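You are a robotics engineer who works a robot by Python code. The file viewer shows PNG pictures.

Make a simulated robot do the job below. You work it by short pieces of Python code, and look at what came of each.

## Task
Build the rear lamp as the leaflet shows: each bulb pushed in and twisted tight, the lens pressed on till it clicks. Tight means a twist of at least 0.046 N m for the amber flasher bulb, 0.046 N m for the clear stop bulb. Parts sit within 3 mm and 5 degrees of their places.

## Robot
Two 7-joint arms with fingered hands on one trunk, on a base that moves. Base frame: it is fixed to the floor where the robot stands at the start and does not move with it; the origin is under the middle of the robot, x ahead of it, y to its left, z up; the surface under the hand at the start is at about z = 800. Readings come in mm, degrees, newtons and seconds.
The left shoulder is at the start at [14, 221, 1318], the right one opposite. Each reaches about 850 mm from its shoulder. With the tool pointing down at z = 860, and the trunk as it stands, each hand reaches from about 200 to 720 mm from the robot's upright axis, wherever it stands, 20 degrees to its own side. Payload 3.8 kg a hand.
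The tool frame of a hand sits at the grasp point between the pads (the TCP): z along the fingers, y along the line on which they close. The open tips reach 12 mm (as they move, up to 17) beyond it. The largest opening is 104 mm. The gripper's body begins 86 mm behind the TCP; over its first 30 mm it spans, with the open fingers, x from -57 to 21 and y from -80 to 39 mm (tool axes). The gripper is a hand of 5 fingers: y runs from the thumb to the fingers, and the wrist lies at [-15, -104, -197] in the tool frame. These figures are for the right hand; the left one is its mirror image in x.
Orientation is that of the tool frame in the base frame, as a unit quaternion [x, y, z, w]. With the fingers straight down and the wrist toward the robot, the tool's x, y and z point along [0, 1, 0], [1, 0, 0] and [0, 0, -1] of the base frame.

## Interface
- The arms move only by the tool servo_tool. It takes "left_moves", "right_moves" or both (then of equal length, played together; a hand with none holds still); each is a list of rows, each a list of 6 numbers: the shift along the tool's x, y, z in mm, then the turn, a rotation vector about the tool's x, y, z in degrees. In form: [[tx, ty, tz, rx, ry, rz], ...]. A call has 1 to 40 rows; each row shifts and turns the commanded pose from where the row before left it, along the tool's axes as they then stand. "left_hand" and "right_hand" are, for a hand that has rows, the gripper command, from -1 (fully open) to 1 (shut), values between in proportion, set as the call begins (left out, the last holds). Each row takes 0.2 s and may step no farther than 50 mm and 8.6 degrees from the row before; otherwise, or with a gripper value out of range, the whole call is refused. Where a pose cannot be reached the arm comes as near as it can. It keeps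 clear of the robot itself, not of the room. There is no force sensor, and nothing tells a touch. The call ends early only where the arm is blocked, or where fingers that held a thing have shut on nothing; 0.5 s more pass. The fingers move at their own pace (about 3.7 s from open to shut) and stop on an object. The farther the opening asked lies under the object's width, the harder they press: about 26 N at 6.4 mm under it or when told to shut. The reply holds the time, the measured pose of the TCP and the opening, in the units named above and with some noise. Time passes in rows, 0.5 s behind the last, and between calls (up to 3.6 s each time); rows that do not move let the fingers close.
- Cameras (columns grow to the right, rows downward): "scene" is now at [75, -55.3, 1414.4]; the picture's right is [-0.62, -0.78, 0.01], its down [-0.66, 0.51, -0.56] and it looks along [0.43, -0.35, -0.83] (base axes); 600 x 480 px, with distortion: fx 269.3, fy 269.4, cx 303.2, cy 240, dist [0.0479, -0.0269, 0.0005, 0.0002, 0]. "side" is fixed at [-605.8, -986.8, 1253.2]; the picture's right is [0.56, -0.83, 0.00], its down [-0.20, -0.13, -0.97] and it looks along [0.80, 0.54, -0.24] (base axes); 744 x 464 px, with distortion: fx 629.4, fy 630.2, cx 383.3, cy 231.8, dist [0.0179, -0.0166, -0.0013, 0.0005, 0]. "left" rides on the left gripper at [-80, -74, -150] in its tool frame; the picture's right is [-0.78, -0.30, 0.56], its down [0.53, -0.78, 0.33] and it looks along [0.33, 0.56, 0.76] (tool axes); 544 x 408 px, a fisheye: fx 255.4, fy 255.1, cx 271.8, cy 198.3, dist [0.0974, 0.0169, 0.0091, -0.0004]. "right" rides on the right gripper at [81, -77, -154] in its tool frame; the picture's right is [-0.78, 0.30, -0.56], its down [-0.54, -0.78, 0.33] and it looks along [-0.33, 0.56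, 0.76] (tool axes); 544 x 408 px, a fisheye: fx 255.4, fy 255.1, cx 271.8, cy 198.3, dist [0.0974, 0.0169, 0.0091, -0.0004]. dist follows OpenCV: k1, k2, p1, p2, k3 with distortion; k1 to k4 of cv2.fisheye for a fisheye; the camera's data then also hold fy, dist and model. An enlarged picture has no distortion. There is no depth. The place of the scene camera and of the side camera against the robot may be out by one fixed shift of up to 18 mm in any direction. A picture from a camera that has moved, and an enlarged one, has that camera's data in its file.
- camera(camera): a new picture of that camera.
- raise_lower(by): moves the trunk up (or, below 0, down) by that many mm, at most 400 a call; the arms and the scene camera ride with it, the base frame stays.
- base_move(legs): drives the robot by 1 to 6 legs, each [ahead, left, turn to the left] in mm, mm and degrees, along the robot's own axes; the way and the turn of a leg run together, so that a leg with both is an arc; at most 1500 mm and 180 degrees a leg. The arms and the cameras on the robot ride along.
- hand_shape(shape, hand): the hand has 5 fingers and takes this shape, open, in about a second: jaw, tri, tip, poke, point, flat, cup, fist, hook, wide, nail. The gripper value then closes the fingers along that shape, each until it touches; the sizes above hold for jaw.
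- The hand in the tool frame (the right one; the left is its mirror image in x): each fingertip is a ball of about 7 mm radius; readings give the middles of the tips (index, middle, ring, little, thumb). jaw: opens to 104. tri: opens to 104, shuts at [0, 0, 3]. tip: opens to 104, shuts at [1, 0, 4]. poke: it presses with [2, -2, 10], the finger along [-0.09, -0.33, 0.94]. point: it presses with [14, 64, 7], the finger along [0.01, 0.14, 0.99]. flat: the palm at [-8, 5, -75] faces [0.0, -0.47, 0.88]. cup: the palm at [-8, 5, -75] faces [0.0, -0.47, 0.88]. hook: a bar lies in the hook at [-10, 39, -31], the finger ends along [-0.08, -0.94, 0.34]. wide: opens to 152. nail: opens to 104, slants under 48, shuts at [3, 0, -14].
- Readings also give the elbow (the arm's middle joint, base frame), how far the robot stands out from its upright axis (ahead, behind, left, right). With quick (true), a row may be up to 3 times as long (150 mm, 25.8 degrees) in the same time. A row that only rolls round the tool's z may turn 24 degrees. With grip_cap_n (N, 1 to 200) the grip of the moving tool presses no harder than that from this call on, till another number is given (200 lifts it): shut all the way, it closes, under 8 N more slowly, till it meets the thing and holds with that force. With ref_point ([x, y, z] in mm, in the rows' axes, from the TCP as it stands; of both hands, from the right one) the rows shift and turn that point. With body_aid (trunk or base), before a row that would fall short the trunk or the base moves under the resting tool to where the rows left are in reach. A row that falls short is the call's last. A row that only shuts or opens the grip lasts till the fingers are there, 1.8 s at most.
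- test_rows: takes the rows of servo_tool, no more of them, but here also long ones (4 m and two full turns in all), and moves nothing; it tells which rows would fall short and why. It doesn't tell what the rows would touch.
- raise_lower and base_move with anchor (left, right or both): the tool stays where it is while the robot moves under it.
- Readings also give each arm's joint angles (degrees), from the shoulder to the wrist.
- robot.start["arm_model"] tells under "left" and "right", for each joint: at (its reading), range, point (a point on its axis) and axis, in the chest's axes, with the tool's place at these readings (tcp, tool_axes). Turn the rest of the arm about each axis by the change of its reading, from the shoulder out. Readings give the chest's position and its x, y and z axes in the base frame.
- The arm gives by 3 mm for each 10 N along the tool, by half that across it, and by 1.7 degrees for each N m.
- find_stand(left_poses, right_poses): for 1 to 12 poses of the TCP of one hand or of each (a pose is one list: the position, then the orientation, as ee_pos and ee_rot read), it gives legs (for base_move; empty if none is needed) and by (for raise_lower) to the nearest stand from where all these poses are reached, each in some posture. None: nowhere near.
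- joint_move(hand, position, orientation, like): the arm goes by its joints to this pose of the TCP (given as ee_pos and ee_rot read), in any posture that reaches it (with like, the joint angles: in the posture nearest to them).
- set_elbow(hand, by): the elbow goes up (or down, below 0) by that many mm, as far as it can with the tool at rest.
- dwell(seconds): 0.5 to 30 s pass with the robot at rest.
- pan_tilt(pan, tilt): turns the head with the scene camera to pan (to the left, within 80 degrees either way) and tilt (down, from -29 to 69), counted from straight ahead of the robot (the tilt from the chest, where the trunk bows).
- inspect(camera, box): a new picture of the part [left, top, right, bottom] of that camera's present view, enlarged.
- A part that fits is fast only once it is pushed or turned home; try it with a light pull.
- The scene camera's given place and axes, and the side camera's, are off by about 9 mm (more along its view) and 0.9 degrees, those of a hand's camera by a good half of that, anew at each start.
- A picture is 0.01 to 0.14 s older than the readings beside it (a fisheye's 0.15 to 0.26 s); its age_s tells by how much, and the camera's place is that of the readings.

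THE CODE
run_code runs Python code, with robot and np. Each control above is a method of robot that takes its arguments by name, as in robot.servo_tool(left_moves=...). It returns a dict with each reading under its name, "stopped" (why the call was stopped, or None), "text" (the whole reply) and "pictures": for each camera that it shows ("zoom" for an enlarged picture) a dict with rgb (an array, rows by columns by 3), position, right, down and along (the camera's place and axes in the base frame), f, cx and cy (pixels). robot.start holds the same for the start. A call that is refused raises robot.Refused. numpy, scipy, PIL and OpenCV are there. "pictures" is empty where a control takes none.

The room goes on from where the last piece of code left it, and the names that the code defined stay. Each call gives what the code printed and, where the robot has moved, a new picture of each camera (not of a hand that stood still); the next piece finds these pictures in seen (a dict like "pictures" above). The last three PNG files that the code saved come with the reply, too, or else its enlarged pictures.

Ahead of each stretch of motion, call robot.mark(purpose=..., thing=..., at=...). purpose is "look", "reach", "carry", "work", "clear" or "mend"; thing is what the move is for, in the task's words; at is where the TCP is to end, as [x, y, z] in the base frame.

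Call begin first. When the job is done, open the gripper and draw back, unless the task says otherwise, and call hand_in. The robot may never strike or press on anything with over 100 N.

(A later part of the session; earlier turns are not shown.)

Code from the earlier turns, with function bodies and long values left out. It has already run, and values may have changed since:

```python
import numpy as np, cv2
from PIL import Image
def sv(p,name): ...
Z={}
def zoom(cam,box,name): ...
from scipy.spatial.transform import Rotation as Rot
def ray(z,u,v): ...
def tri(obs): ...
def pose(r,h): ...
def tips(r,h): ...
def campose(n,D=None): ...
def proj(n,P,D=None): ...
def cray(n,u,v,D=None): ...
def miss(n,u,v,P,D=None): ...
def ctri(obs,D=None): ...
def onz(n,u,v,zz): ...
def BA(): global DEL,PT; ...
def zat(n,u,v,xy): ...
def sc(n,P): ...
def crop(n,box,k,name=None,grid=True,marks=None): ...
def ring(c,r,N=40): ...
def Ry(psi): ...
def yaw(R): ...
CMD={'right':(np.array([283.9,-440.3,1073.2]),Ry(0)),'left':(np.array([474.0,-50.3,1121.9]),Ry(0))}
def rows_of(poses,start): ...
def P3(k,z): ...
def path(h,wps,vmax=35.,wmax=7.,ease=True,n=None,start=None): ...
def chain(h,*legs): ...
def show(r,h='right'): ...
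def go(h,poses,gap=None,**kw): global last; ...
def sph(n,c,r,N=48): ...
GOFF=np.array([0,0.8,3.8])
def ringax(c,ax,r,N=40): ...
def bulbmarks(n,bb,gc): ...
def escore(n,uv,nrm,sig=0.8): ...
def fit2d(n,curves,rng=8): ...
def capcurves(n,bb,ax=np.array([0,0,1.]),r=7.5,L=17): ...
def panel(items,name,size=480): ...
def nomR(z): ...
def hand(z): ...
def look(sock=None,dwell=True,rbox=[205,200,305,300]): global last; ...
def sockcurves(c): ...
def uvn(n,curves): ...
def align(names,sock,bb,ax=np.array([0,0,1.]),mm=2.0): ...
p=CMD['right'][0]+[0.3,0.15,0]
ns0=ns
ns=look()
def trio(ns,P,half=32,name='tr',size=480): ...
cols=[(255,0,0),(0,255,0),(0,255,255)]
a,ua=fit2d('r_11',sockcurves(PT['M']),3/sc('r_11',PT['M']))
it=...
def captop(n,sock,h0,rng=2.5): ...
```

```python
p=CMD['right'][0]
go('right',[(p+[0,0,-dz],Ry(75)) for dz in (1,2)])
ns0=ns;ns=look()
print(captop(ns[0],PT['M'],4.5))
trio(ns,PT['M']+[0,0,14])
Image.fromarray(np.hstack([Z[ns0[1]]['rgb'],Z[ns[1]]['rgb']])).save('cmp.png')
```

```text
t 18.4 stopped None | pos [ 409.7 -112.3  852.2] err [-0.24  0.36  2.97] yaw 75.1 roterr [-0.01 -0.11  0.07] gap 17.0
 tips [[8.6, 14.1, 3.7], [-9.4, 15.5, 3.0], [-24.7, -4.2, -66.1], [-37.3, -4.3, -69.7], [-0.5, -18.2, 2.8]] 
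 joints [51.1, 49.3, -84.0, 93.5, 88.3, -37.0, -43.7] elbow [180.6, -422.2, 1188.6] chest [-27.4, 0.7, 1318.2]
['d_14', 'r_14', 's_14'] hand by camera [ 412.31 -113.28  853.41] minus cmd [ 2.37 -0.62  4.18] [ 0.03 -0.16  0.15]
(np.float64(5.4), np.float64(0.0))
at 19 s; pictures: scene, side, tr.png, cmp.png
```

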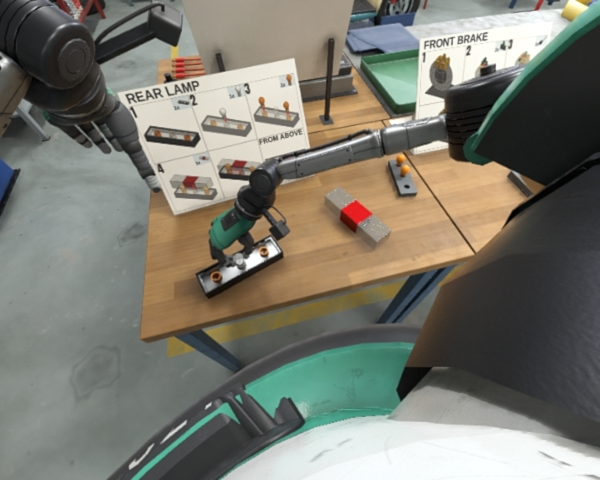

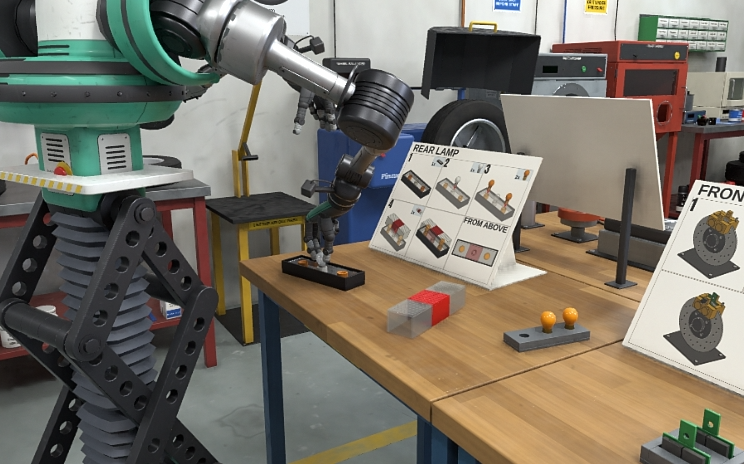

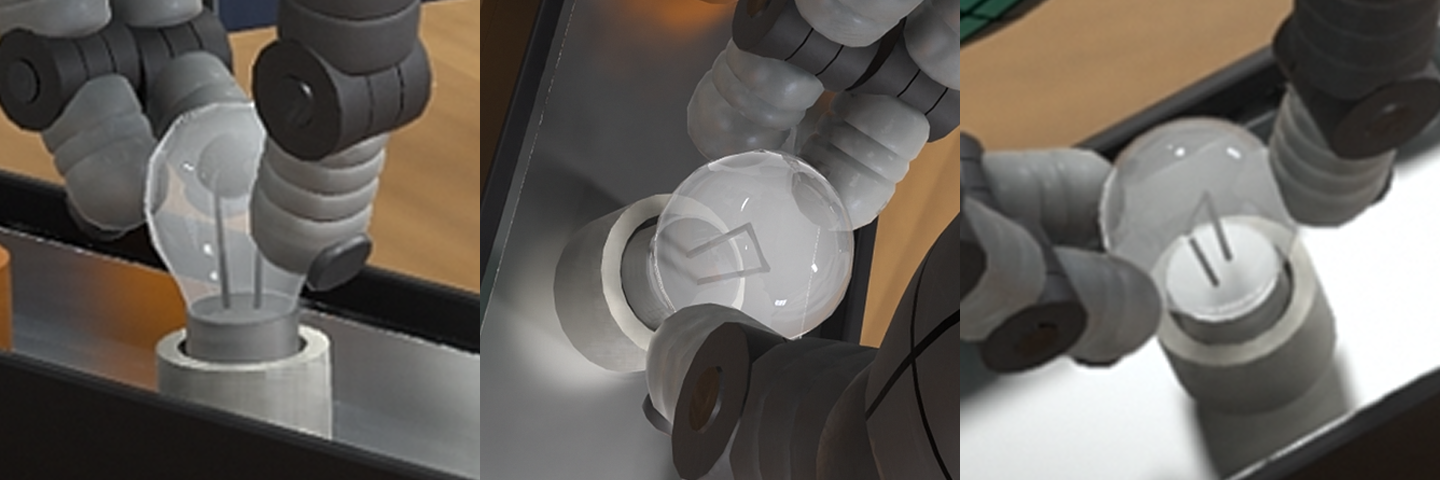

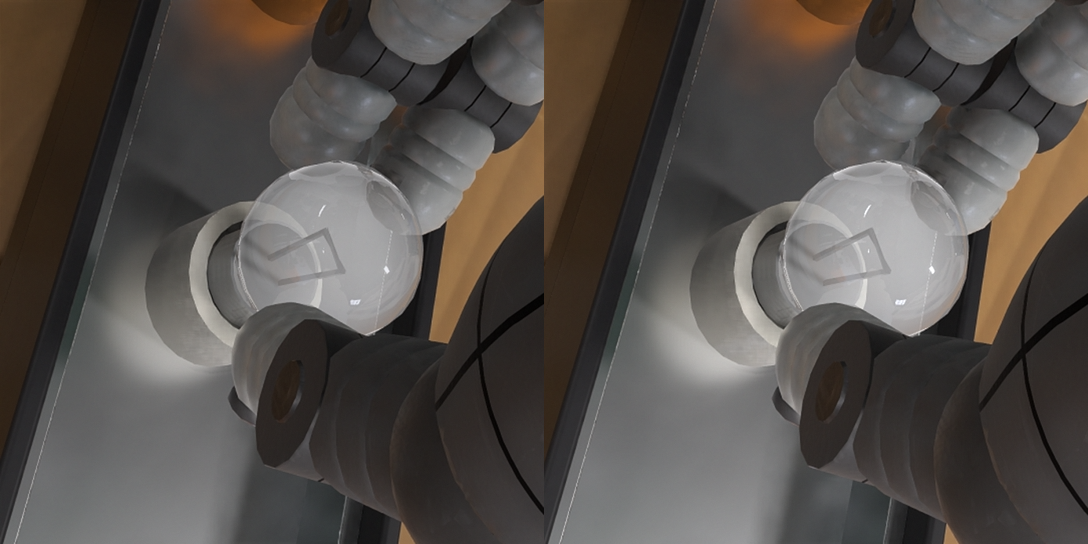

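```python
AX=np.array([-1.5,1.2,0])
def twist(deg,step=7.5,dz=0.,dxy=(0,0)):
    p,R=CMD['right'];c=p+R.apply(AX);n=int(np.ceil(abs(deg)/step));out=[]
    for i in range(1,n+1):
        Q=Rot.from_euler('z',-deg*i/n,degrees=True)*R;out.append((c-Q.apply(AX)+np.array([dxy[0],dxy[1],dz])*i/n,Q))
    return out
def report(sock,h0=4.5):
    global ns,ns0
    ns0=ns;ns=look()
    print('cap top',captop(ns[0],sock,h0))
    for k in 'AMB': print(k,[fit2d(n,sockcurves(PT[k]),2/sc(n,PT[k]))[0]*sc(n,PT[k]) for n in (ns[0],ns[2])])
    trio(ns,sock+[0,0,14])
    Image.fromarray(np.hstack([Z[ns0[1]]['rgb'],Z[ns[1]]['rgb']])).save('cmp.png')
go('right',twist(37.5))
report(PT['M'])
```

```text
t 20.3 stopped None | pos [ 410.4 -110.2  852.6] err [0.56 1.23 3.37] yaw 37.5 roterr [0.   0.   0.04] gap 17.0
 tips [[8.8, 13.9, 3.5], [-8.7, 14.4, 3.0], [-24.7, -4.2, -66.1], [-37.3, -4.3, -69.7], [-0.5, -18.2, 2.8]] 
 joints [38.2, 51.1, -74.8, 105.8, 33.7, -39.3, 28.8] elbow [144.7, -431.0, 1157.6] chest [-27.3, 0.6, 1318.1]
['d_15', 'r_15', 's_15'] hand by camera [ 410.54 -110.85  853.17] minus cmd [0.71 0.59 3.94] [ 0.05 -0.05 -0.  ]
cap top (np.float64(4.7), np.float64(0.1))
A [array([-0.3 ,  0.55]), array([0.71, 0.13])]
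M [array([-0.07,  0.58]), array([-1.7 ,  1.98])]
B [array([-0.12,  0.68]), array([0.96, 0.15])]
at 21 s; pictures: scene, right, side, tr.png, cmp.png
```

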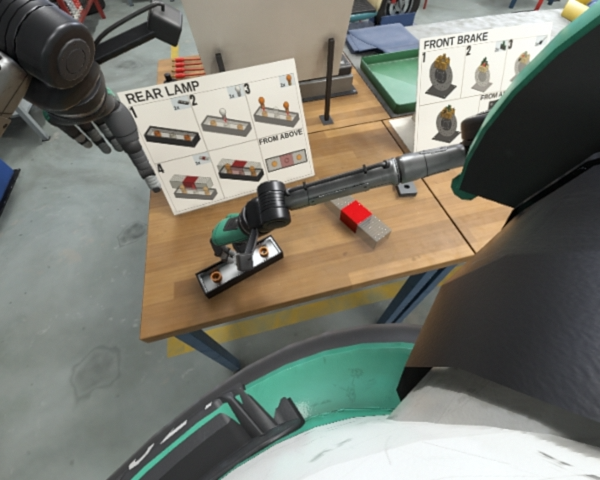

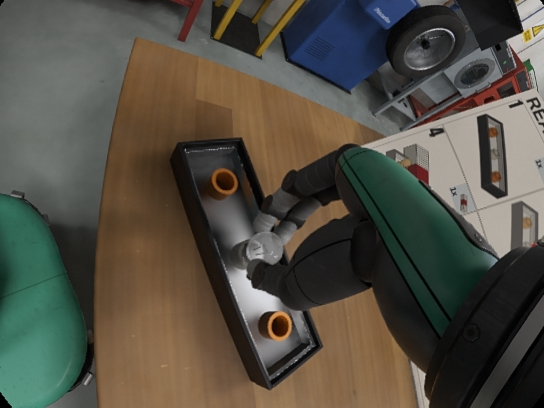

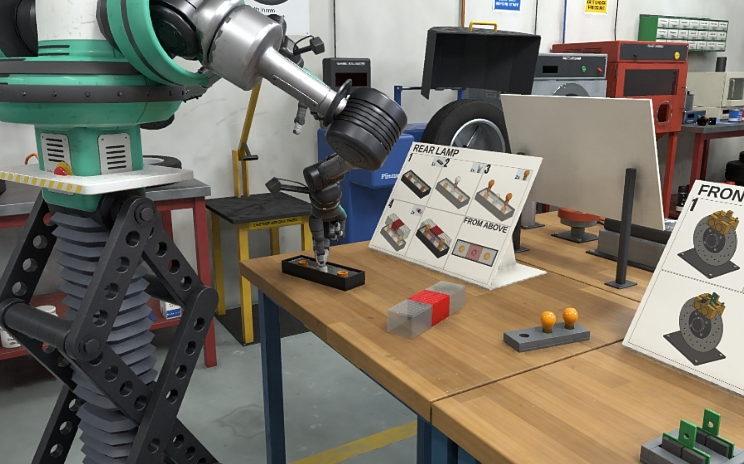

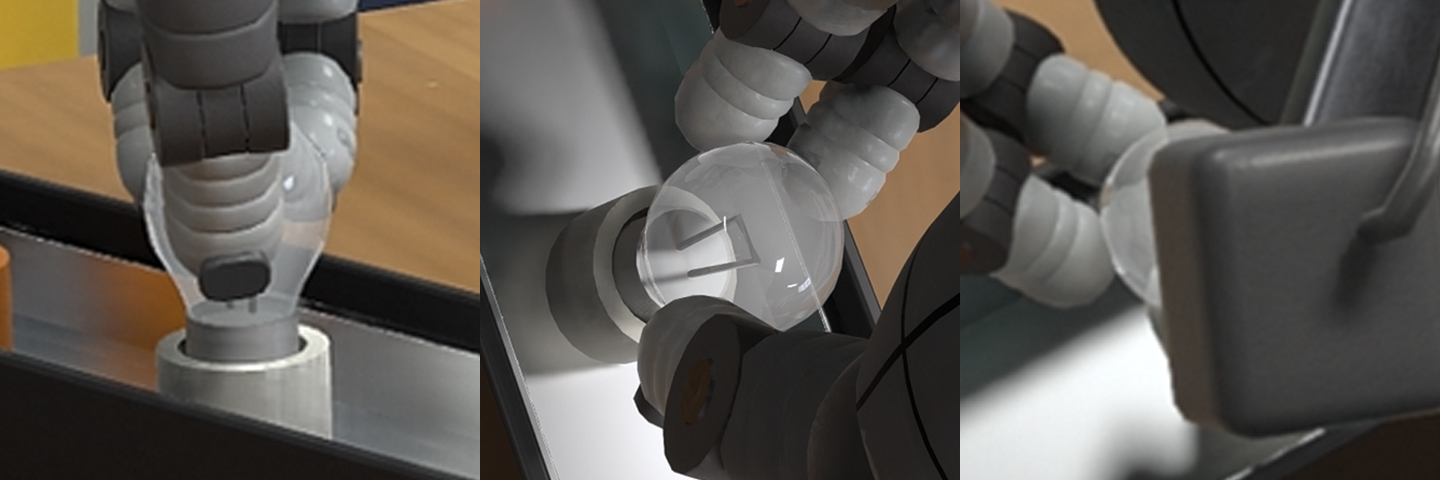

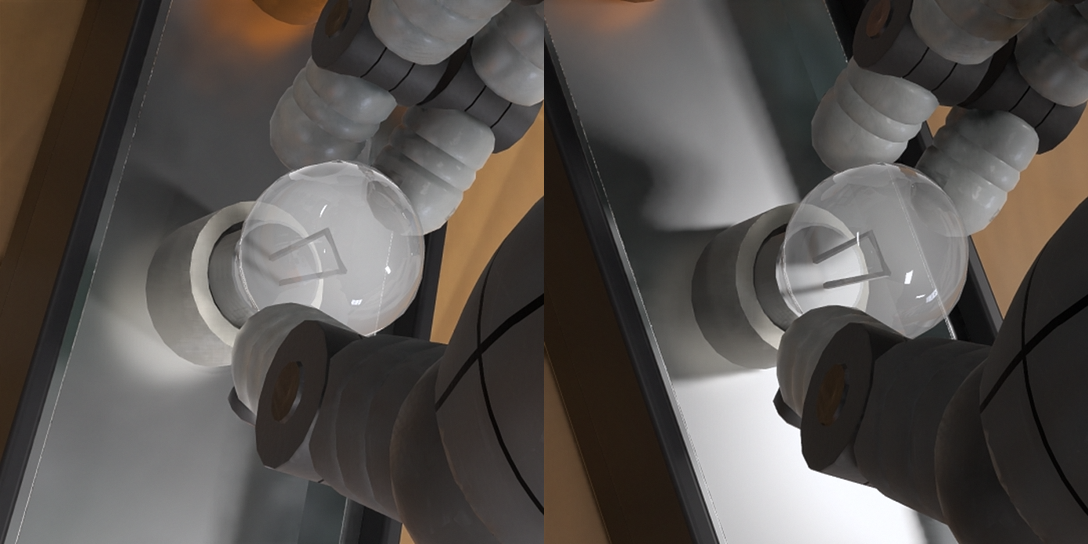

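```python
go('right',twist(45,dz=-0.3))
report(PT['M'])
```

```text
t 22.4 stopped None | pos [ 411.6 -110.1  851.1] err [0.89 0.15 2.17] yaw -7.4 roterr [ 0.16 -0.01  0.12] gap 16.9
 tips [[9.0, 13.9, 3.8], [-9.0, 15.2, 4.1], [-24.7, -4.2, -66.1], [-37.3, -4.3, -69.7], [-0.1, -18.1, 3.8]] 
 joints [25.4, 38.9, -64.1, 108.4, 3.2, -72.3, 74.9] elbow [128.1, -383.3, 1101.6] chest [-25.8, -0.9, 1317.9]
['d_16', 'r_16', 's_16'] hand by camera [ 411.39 -111.76  851.97] minus cmd [ 0.69 -1.51  3.04] [ 0.07 -0.07  0.05]
cap top (np.float64(4.4), np.float64(-0.1))
A [array([-0.49,  0.55]), array([0.71, 0.22])]
M [array([-0.16,  0.58]), array([-0.81,  1.48])]
B [array([-0.3 ,  0.68]), array([1.06, 0.25])]
at 23 s; pictures: scene, right, side, tr.png, cmp.png
```

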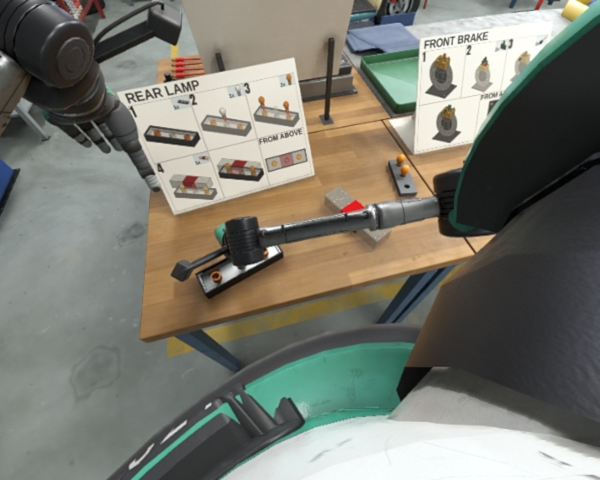

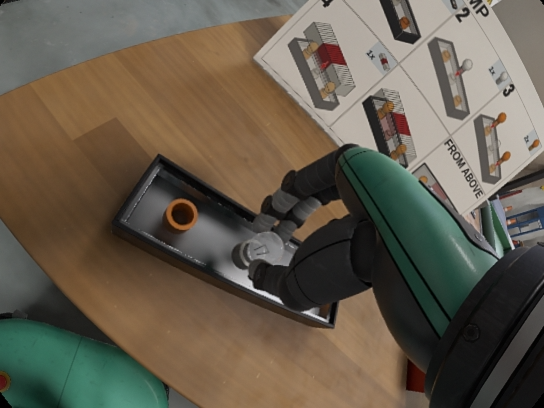

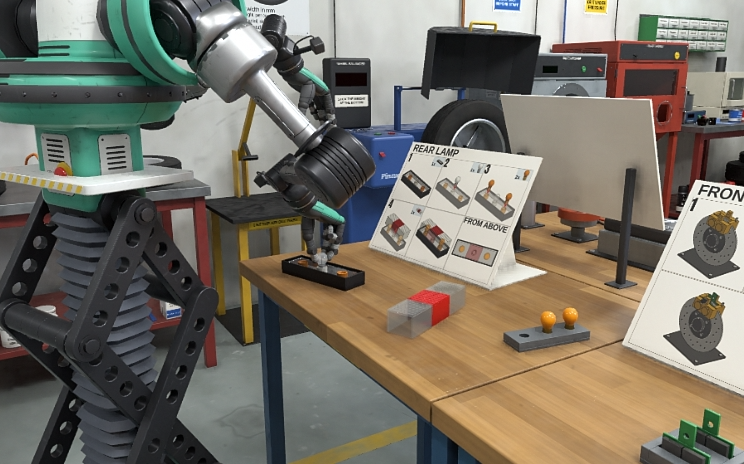

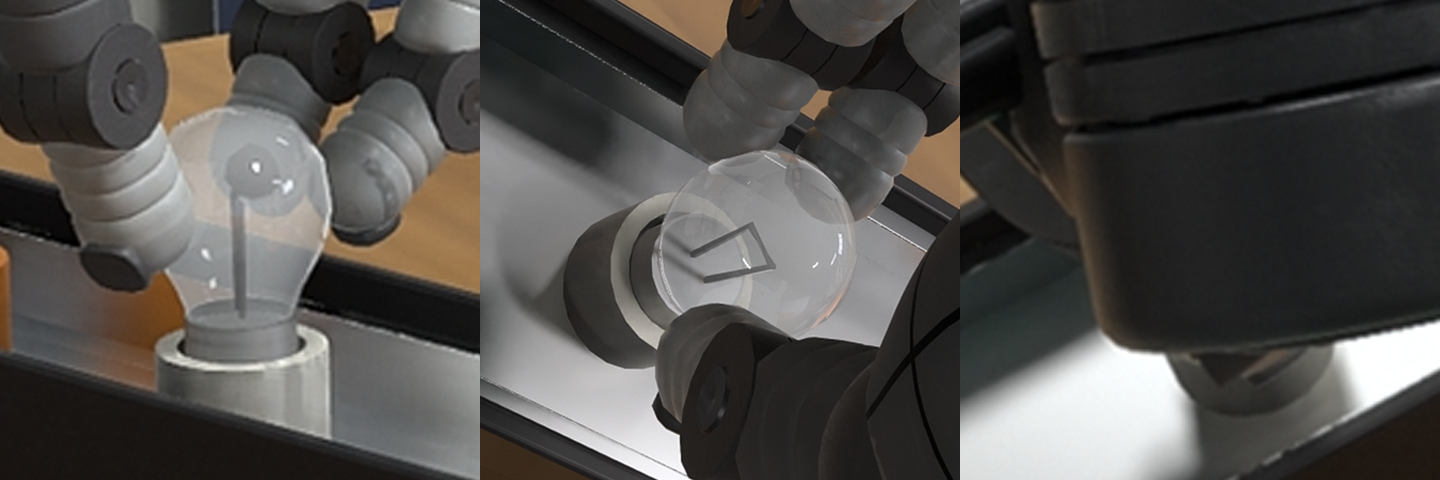

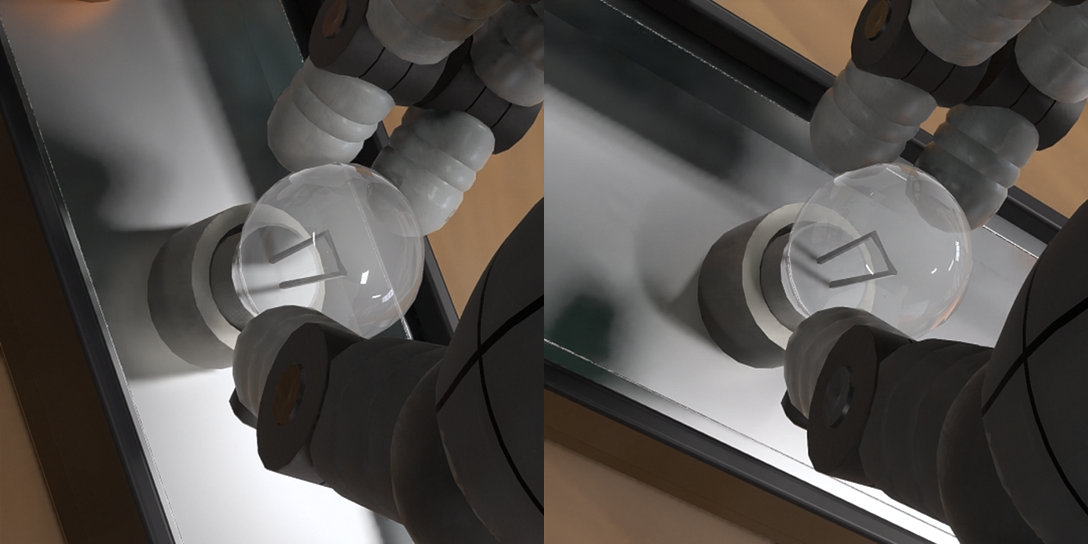

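```python
go('right',twist(24,step=6))
report(PT['M'])
```

```text
t 24.1 stopped None | pos [ 412.1 -109.3  853.2] err [0.64 0.69 4.27] yaw -31.0 roterr [-0.04 -0.16  0.48] gap 16.7
 tips [[8.7, 13.3, 2.9], [-8.7, 16.2, 4.2], [-24.7, -4.2, -66.1], [-37.3, -4.3, -69.7], [-3.5, -17.7, 3.1]] 
 joints [24.0, 29.5, -61.3, 103.5, -2.7, -89.3, 90.6] elbow [132.8, -345.5, 1077.7] chest [-25.8, -0.6, 1318.4]
['d_17', 'r_17', 's_17'] hand by camera [ 412.13 -111.52  851.37] minus cmd [ 0.67 -1.53  2.44] [ 0.06 -0.25  0.55]
cap top (np.float64(4.3), np.float64(0.1))
A [array([-0.49,  0.55]), array([0.51, 0.32])]
M [array([-0.34,  0.58]), array([1.08, 0.18])]
B [array([-0.48,  0.59]), array([0.96, 1.98])]
at 25 s; pictures: scene, right, side, tr.png, cmp.png
```

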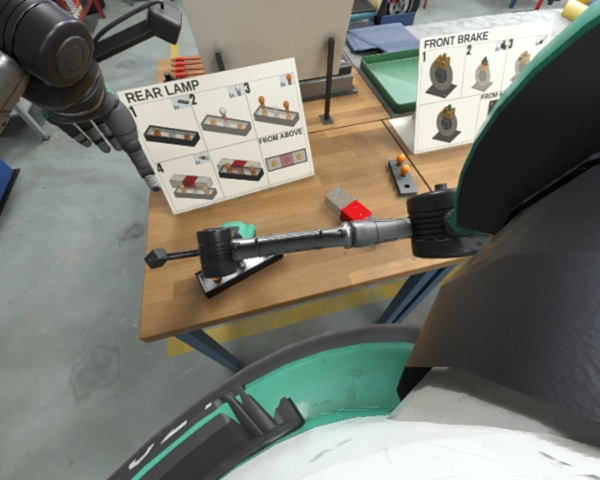

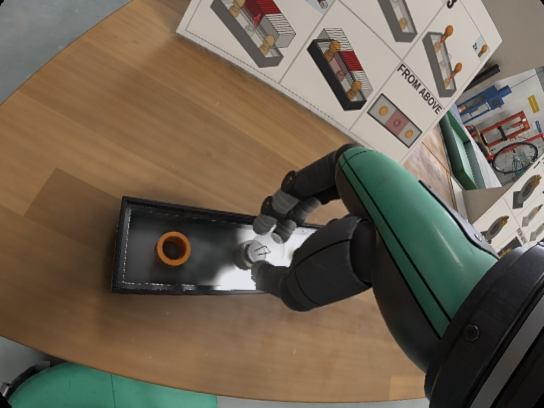

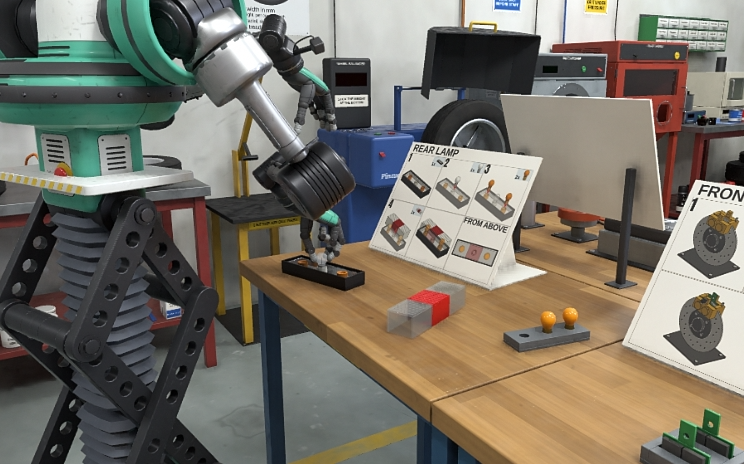

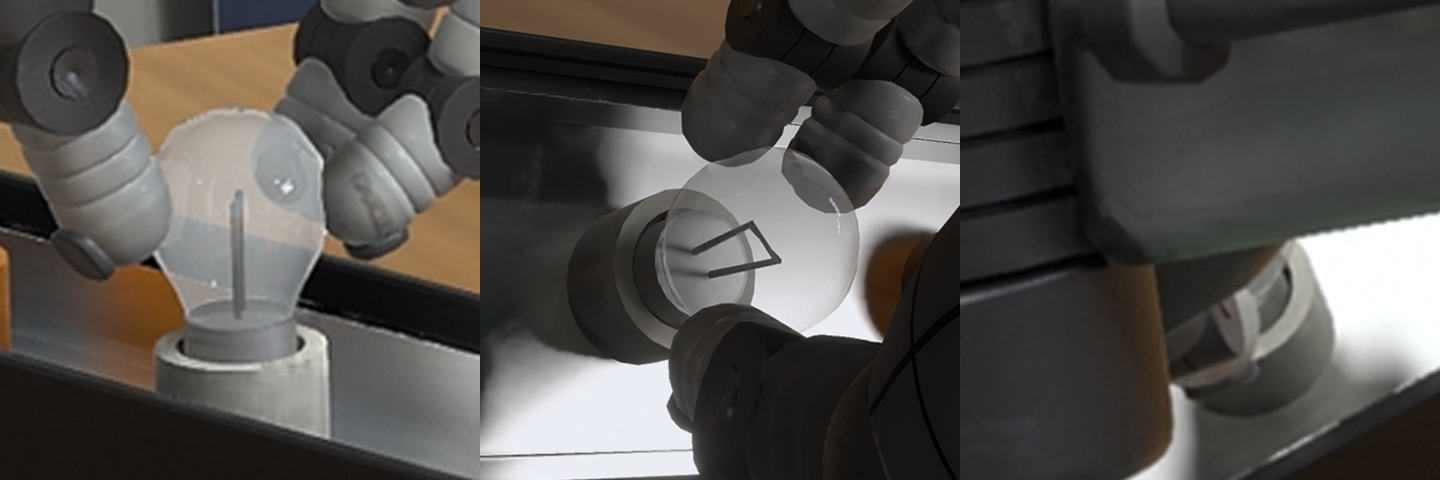

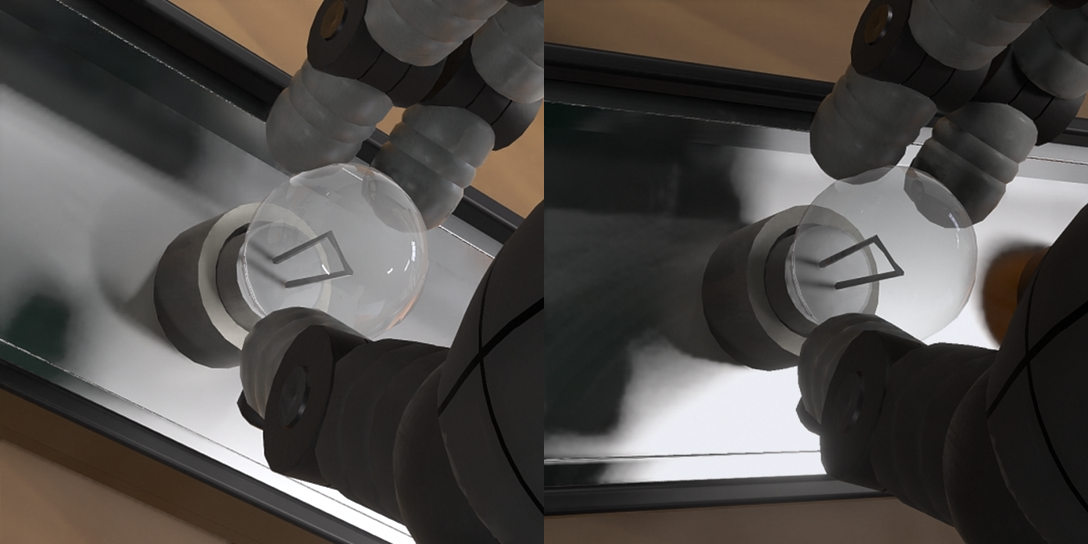

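```python
def fil(n,a,b,zz=849):
    p=onz(n,*a,zz);q=onz(n,*b,zz);d=p-q;return round(np.degrees(np.arctan2(d[1],d[0])),1),round(np.linalg.norm(d),1)
for n in ['r_14','r_15','r_16','r_17']: pass
panel([(n,np.array([315,258.]),55,[]) for n in ['r_14','r_15','r_16','r_17']],'fil',385)
panel([(n,proj(n,PT['M']+[0,0,14]),40,[]) for n in ['d_14','d_16','d_17']],'fil2',480)
print(fil('r_14',(327,229),(346,271)),fil('r_15',(327,231),(345,273)),fil('r_16',(331,232),(351,273)),fil('r_17',(333,236),(359,273)))
```

```text
(np.float64(126.5), np.float64(6.3)) (np.float64(87.4), np.float64(6.3)) (np.float64(45.8), np.float64(6.2)) (np.float64(33.1), np.float64(6.3))
at 25 s; pictures: fil.png, fil2.png
```

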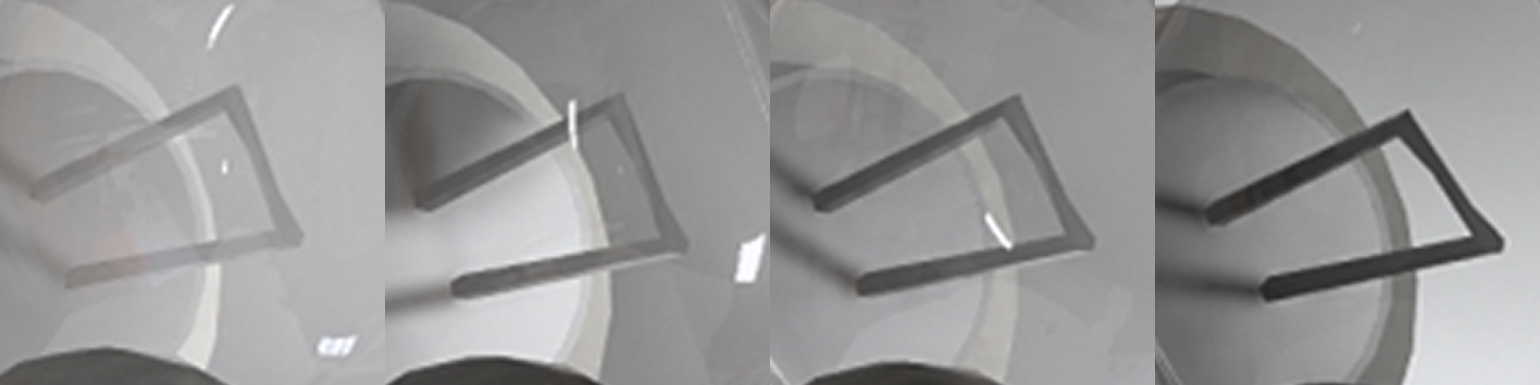

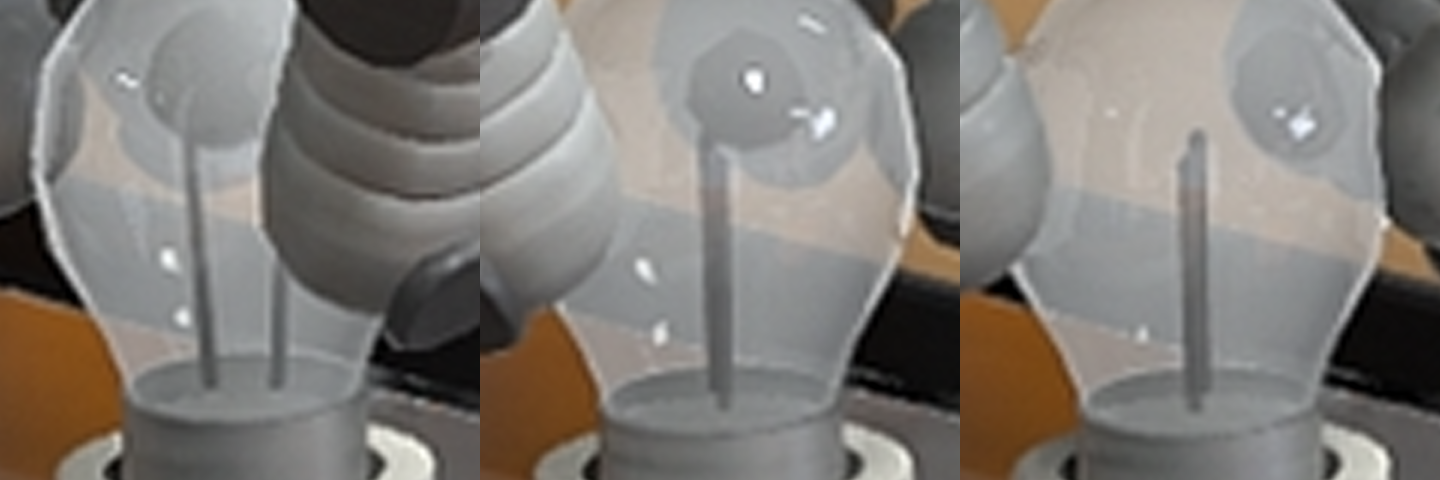

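```python
go('right',twist(8,step=4))
report(PT['M'])
panel([(n,np.array([325,258.]),55,[]) for n in ['r_17',ns[1]]]+[(n,proj(n,PT['M']+[0,0,14]),40,[]) for n in ['d_17',ns[0]]],'fil',385)
```

```text
t 25.4 stopped None | pos [ 411.7 -108.8  853.3] err [-0.03  1.17  4.37] yaw -39.2 roterr [-0.21 -0.1   0.32] gap 16.4
 tips [[9.2, 14.3, 3.9], [-8.7, 15.0, 3.8], [-24.7, -4.2, -66.1], [-37.3, -4.3, -69.7], [-2.0, -16.9, 3.4]] 
 joints [23.5, 25.8, -59.9, 101.0, -4.6, -94.7, 95.3] elbow [134.6, -325.7, 1070.9] chest [-25.6, -0.5, 1318.4]
['d_18', 'r_18', 's_18'] hand by camera [ 412.95 -109.07  852.22] minus cmd [1.22 0.9  3.29] [-0.21 -0.12  0.39]
cap top (np.float64(4.3), np.float64(-0.3))
A [array([ 1.97, -1.24]), array([1.19, 1.96])]
M [array([-1.08,  0.12]), array([-0.71,  0.68])]
B [array([-2.  ,  1.58]), array([-1.18, -0.47])]
at 26 s; pictures: scene, right, side, tr.png, cmp.png, fil.png
```

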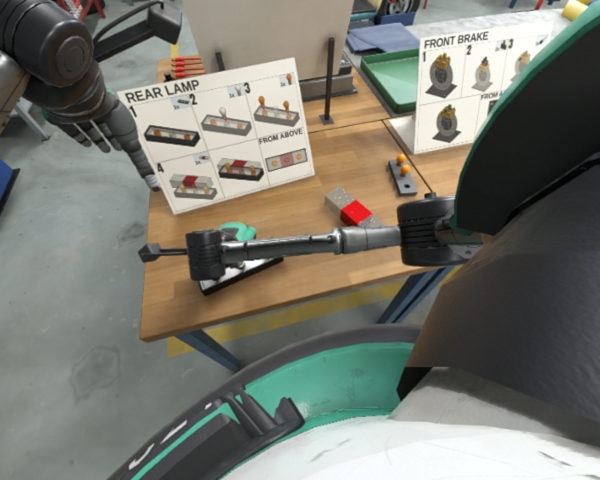

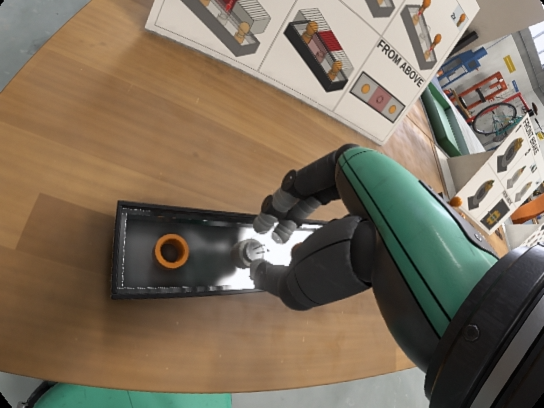

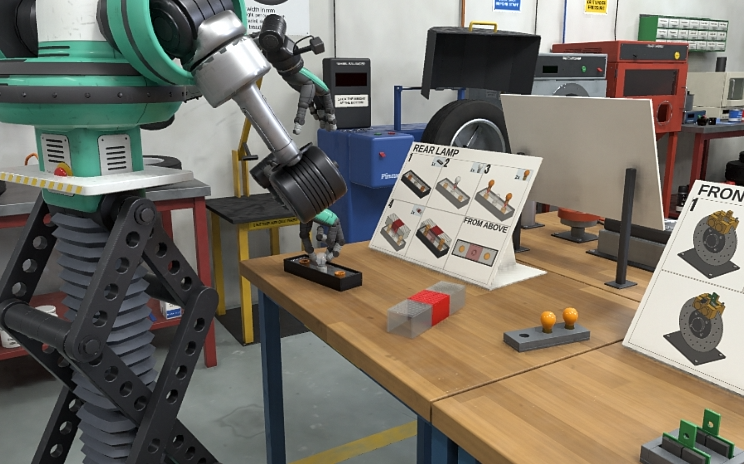

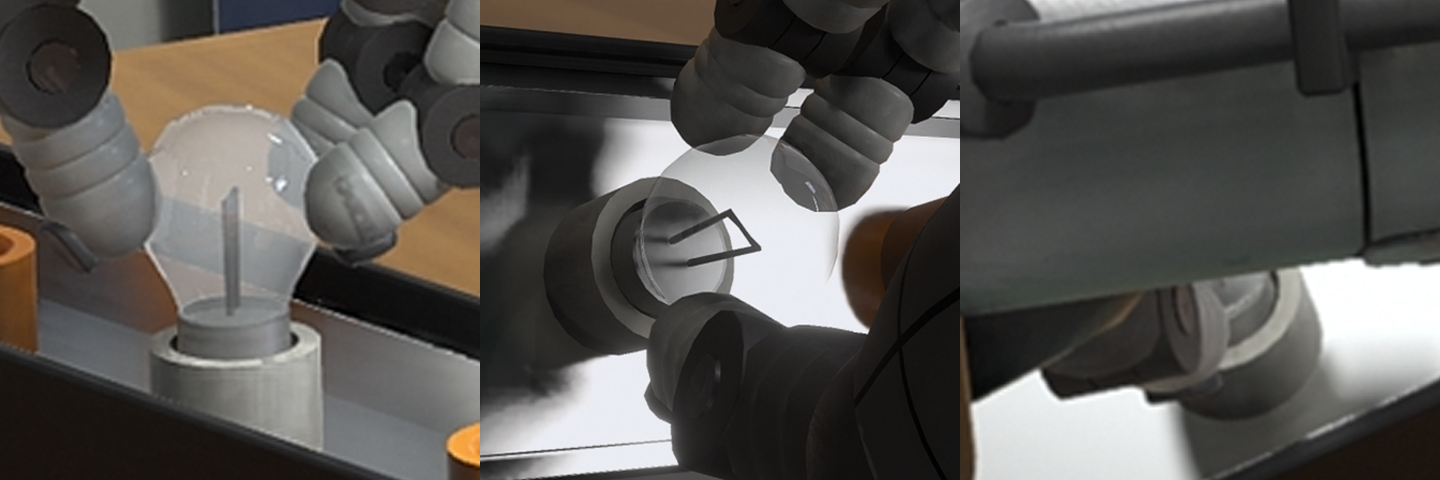

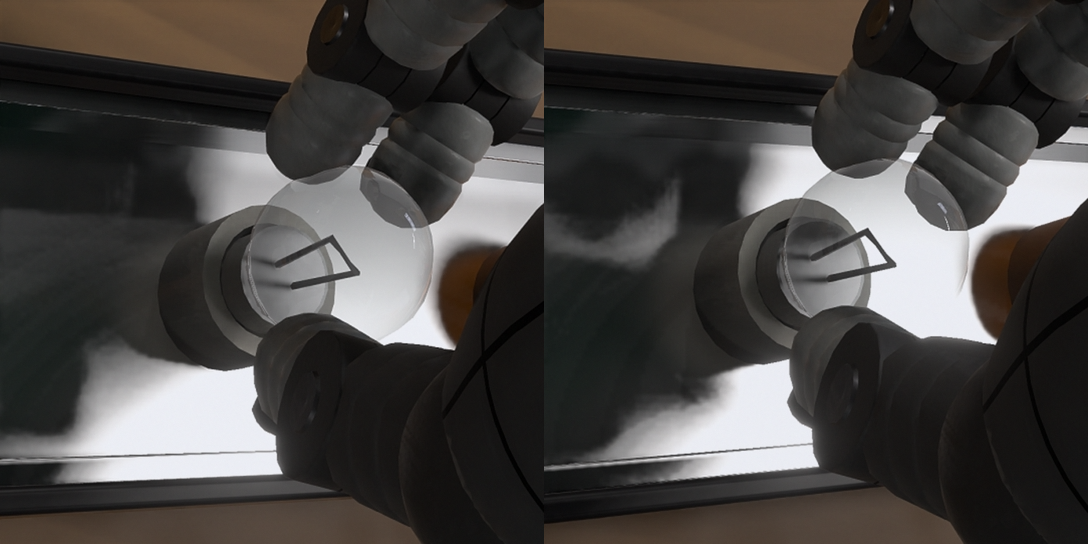

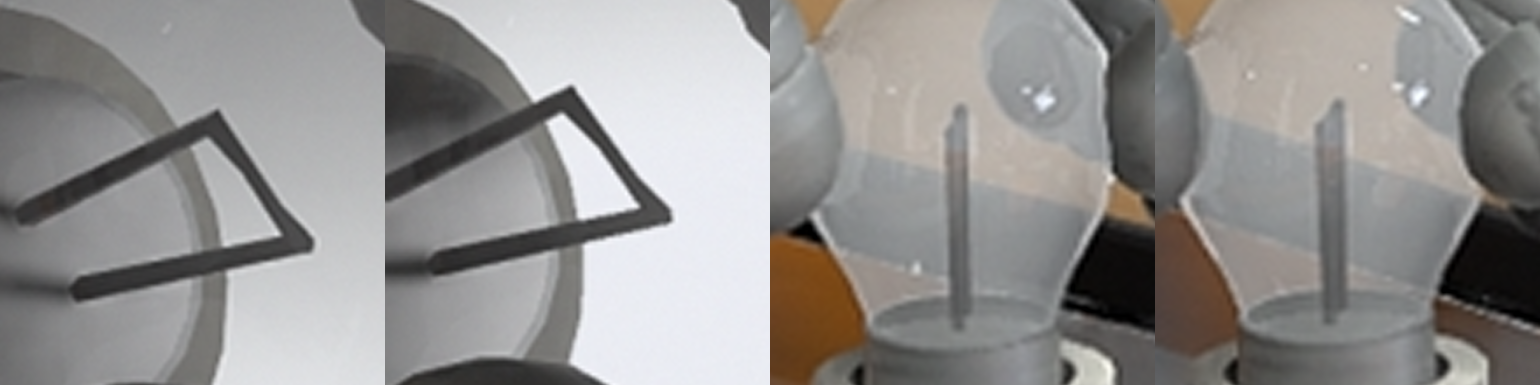

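```python
p,R=CMD['right']
robot.mark(purpose="clear",thing="clear stop bulb",at=[float(a) for a in p+[0,0,35]])
go('right',[(p+[0,0,2.5],R),(p+[0,0,2.5],R),(p+[0,0,2.5],R)],gap=42)
tg=PT['b1']-Ry(-85).apply(GOFF)+[0.3,0,0.2]
ps=path('right',[(p+[0,0,30],R),(p+[-3,-55,52],Ry(-43)),([378,-450,915],Ry(-72)),(tg+[0,12,52],Ry(-84)),(tg+[0,0,26],Ry(-85))],vmax=42,wmax=8)
for q,Q in ps: print(q,round(yaw(Q),1))
print(robot.test_rows(right_moves=rows_of(ps+[(tg,Ry(-85))],CMD['right']))['text'])
report(PT['M'])
```

```text
t 26.9 stopped None | pos [ 411.6 -109.6  853.1] err [-0.13  0.37  1.67] yaw -39.4 roterr [-0.35  0.21  0.07] gap 35.2
 tips [[9.7, 23.3, 4.5], [-8.7, 24.7, 3.8], [-24.9, -6.4, -63.1], [-37.3, -7.5, -67.5], [-1.8, -27.6, 3.1]] 
 joints [23.6, 25.6, -59.8, 100.9, -4.6, -95.1, 95.4] elbow [134.8, -325.7, 1069.6] chest [-25.3, -0.7, 1318.4]
[ 411.73 -109.97  866.01] -39.5
[ 411.18 -121.09  889.72] -40.2
[ 408.98 -161.14  900.45] -42.7
[ 405.69 -202.44  904.67] -46.1
[ 401.39 -243.73  908.01] -50.3
[ 396.49 -285.01  910.62] -54.8
[ 391.35 -326.3   912.59] -59.5
[ 386.32 -367.62  913.95] -64.1
[ 381.74 -409.01  914.74] -68.4
[ 377.96 -450.49  915.  ] -72.0
[ 374.74 -492.01  914.25] -75.1
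[ 371.67 -533.49  912.06] -77.8
[ 368.89 -574.85  908.02] -80.4
[ 366.82 -615.72  900.48] -83.0
[ 366.54 -636.98  883.62] -84.6
[ 366.54 -641.54  869.77] -85.0
every row is in reach
right fingertips at the last pose, as now bent (base frame): [[378.0, -668.0, 840.0], [360.0, -670.0, 840.0], [341.0, -638.0, 906.0], [329.0, -638.0, 911.0], [363.0, -613.0, 842.0]]
['d_19', 'r_19', 's_19'] hand by camera [ 410.94 -109.73  852.43] minus cmd [-0.79  0.24  1.  ] [-0.32  0.02 -0.03]
cap top (np.float64(4.5), np.float64(-0.4))
A [array([ 1.97, -1.72]), array([0.8 , 1.96])]
M [array([-1.26,  0.21]), array([-0.61,  0.68])]
B [array([-1.55,  1.4 ]), array([-0.98, -0.88])]
at 27 s; pictures: scene, right, side, tr.png, cmp.png
```

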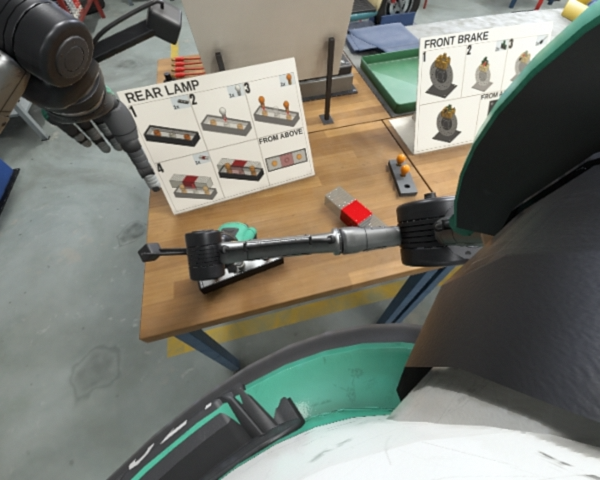

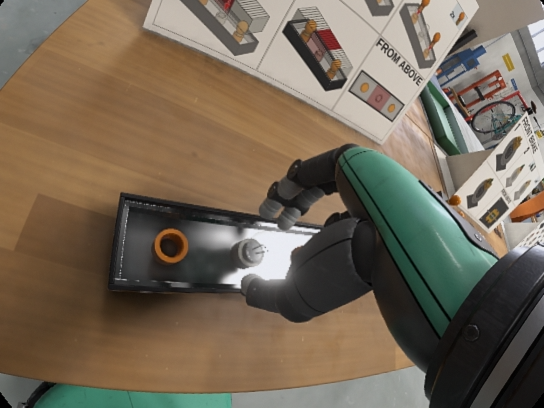

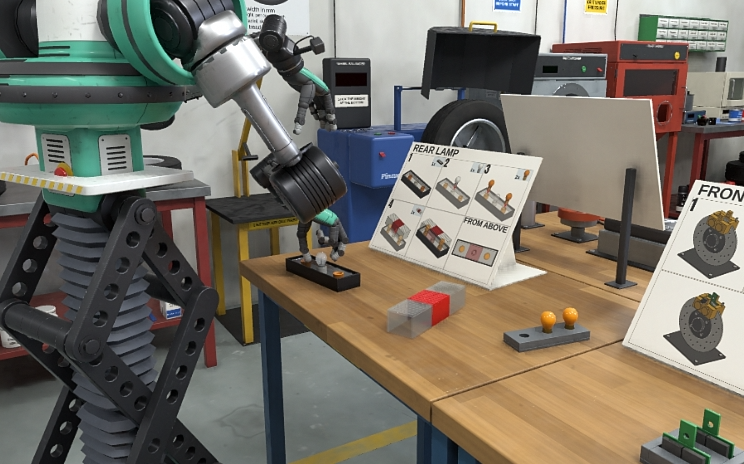

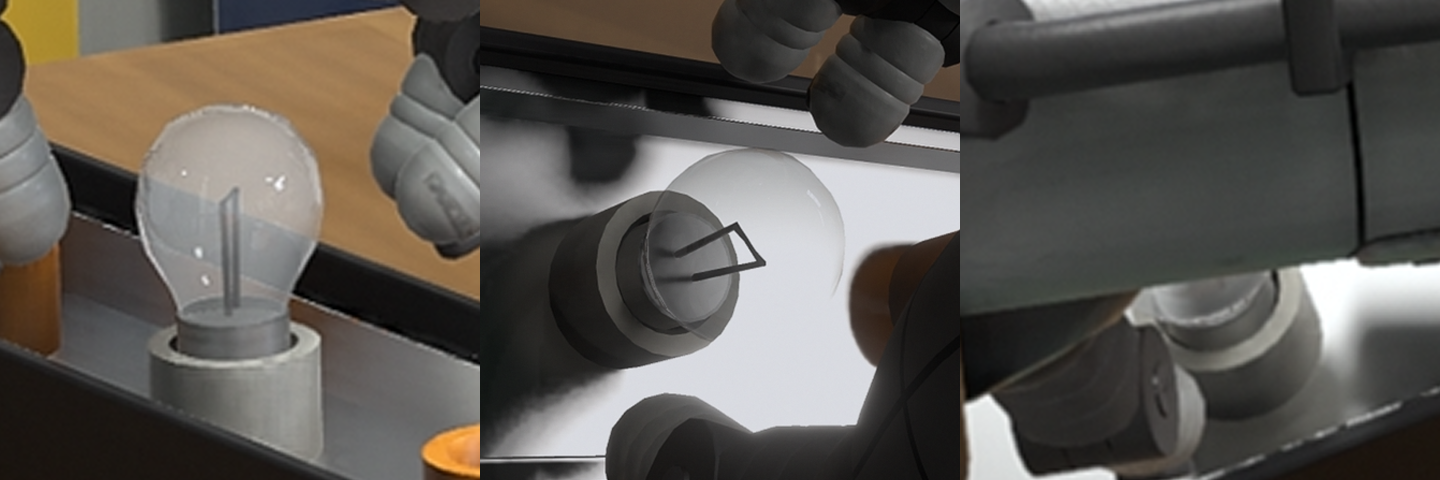

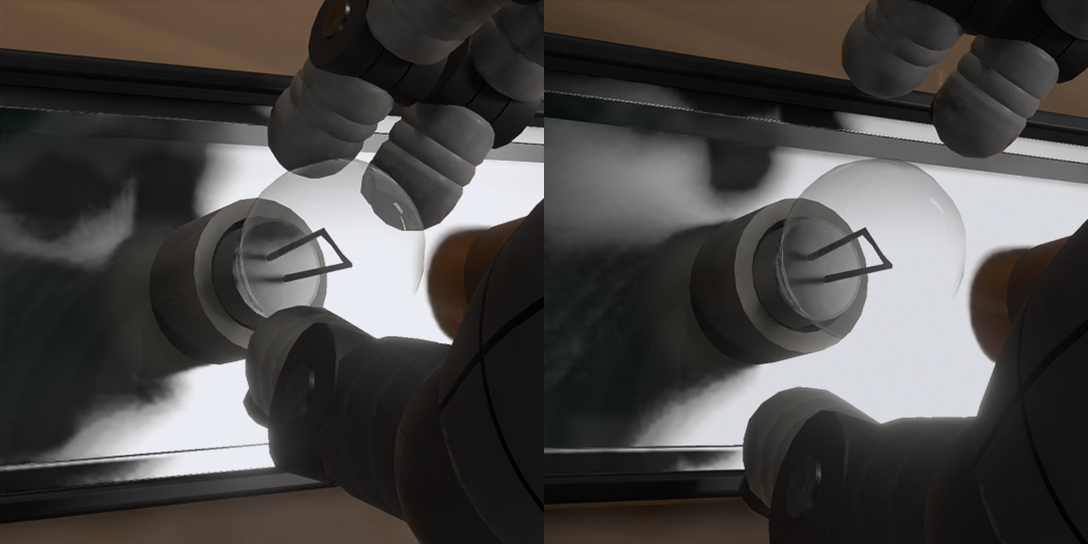

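```python
robot.mark(purpose="reach",thing="amber flasher bulb",at=[float(a) for a in tg])
ps2=ps[:-2]+[(tg+[0,4,42],Ry(-84.6)),(tg+[0,0,26],Ry(-85)),(tg+[0,0,13],Ry(-85)),(tg+[0,0,4],Ry(-85)),(tg,Ry(-85))]
go('right',ps2)
zoom("side",[482,285,606,362],'d_20')
zoom("right",[215,180,315,280],'r_20')
zoom("scene",[190,215,290,295],'s_h2')
zoom("side",[262,225,386,302],'d_h2')
zoom("left",[350,220,495,345],'l_h2')
panel([('d_20',proj('d_20',PT['b1']),150,[]),('r_20',np.array([272,300.]),240,[])],'gr',560)
```

```text
t 31.8 stopped None | pos [ 367.6 -641.7  843.7] err [ 1.06 -0.16 -0.07] yaw -85.1 roterr [-0.11 -0.   -0.07] gap 42.3
 tips [[8.9, 28.7, 3.6], [-9.2, 27.5, 4.1], [-25.2, -6.5, -54.9], [-36.6, -8.3, -61.8], [0.0, -29.0, 3.7]] 
 joints [5.2, 64.1, -23.2, 72.8, 28.1, -64.8, 96.1] elbow [52.1, -478.8, 1181.7] chest [-25.3, -0.8, 1318.7]
d_20 6.01 times; it has an f, cx and cy of its own (462, 744, 3)
r_20 5.26 times; it has an f, cx and cy of its own (544, 544, 3)
s_h2 6.00 times; it has an f, cx and cy of its own (479, 600, 3)
d_h2 6.00 times; it has an f, cx and cy of its own (462, 744, 3)
l_h2 2.53 times; it has an f, cx and cy of its own (544, 544, 3)
at 32 s; pictures: scene, right, side, d_h2.png, l_h2.png, gr.png
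```

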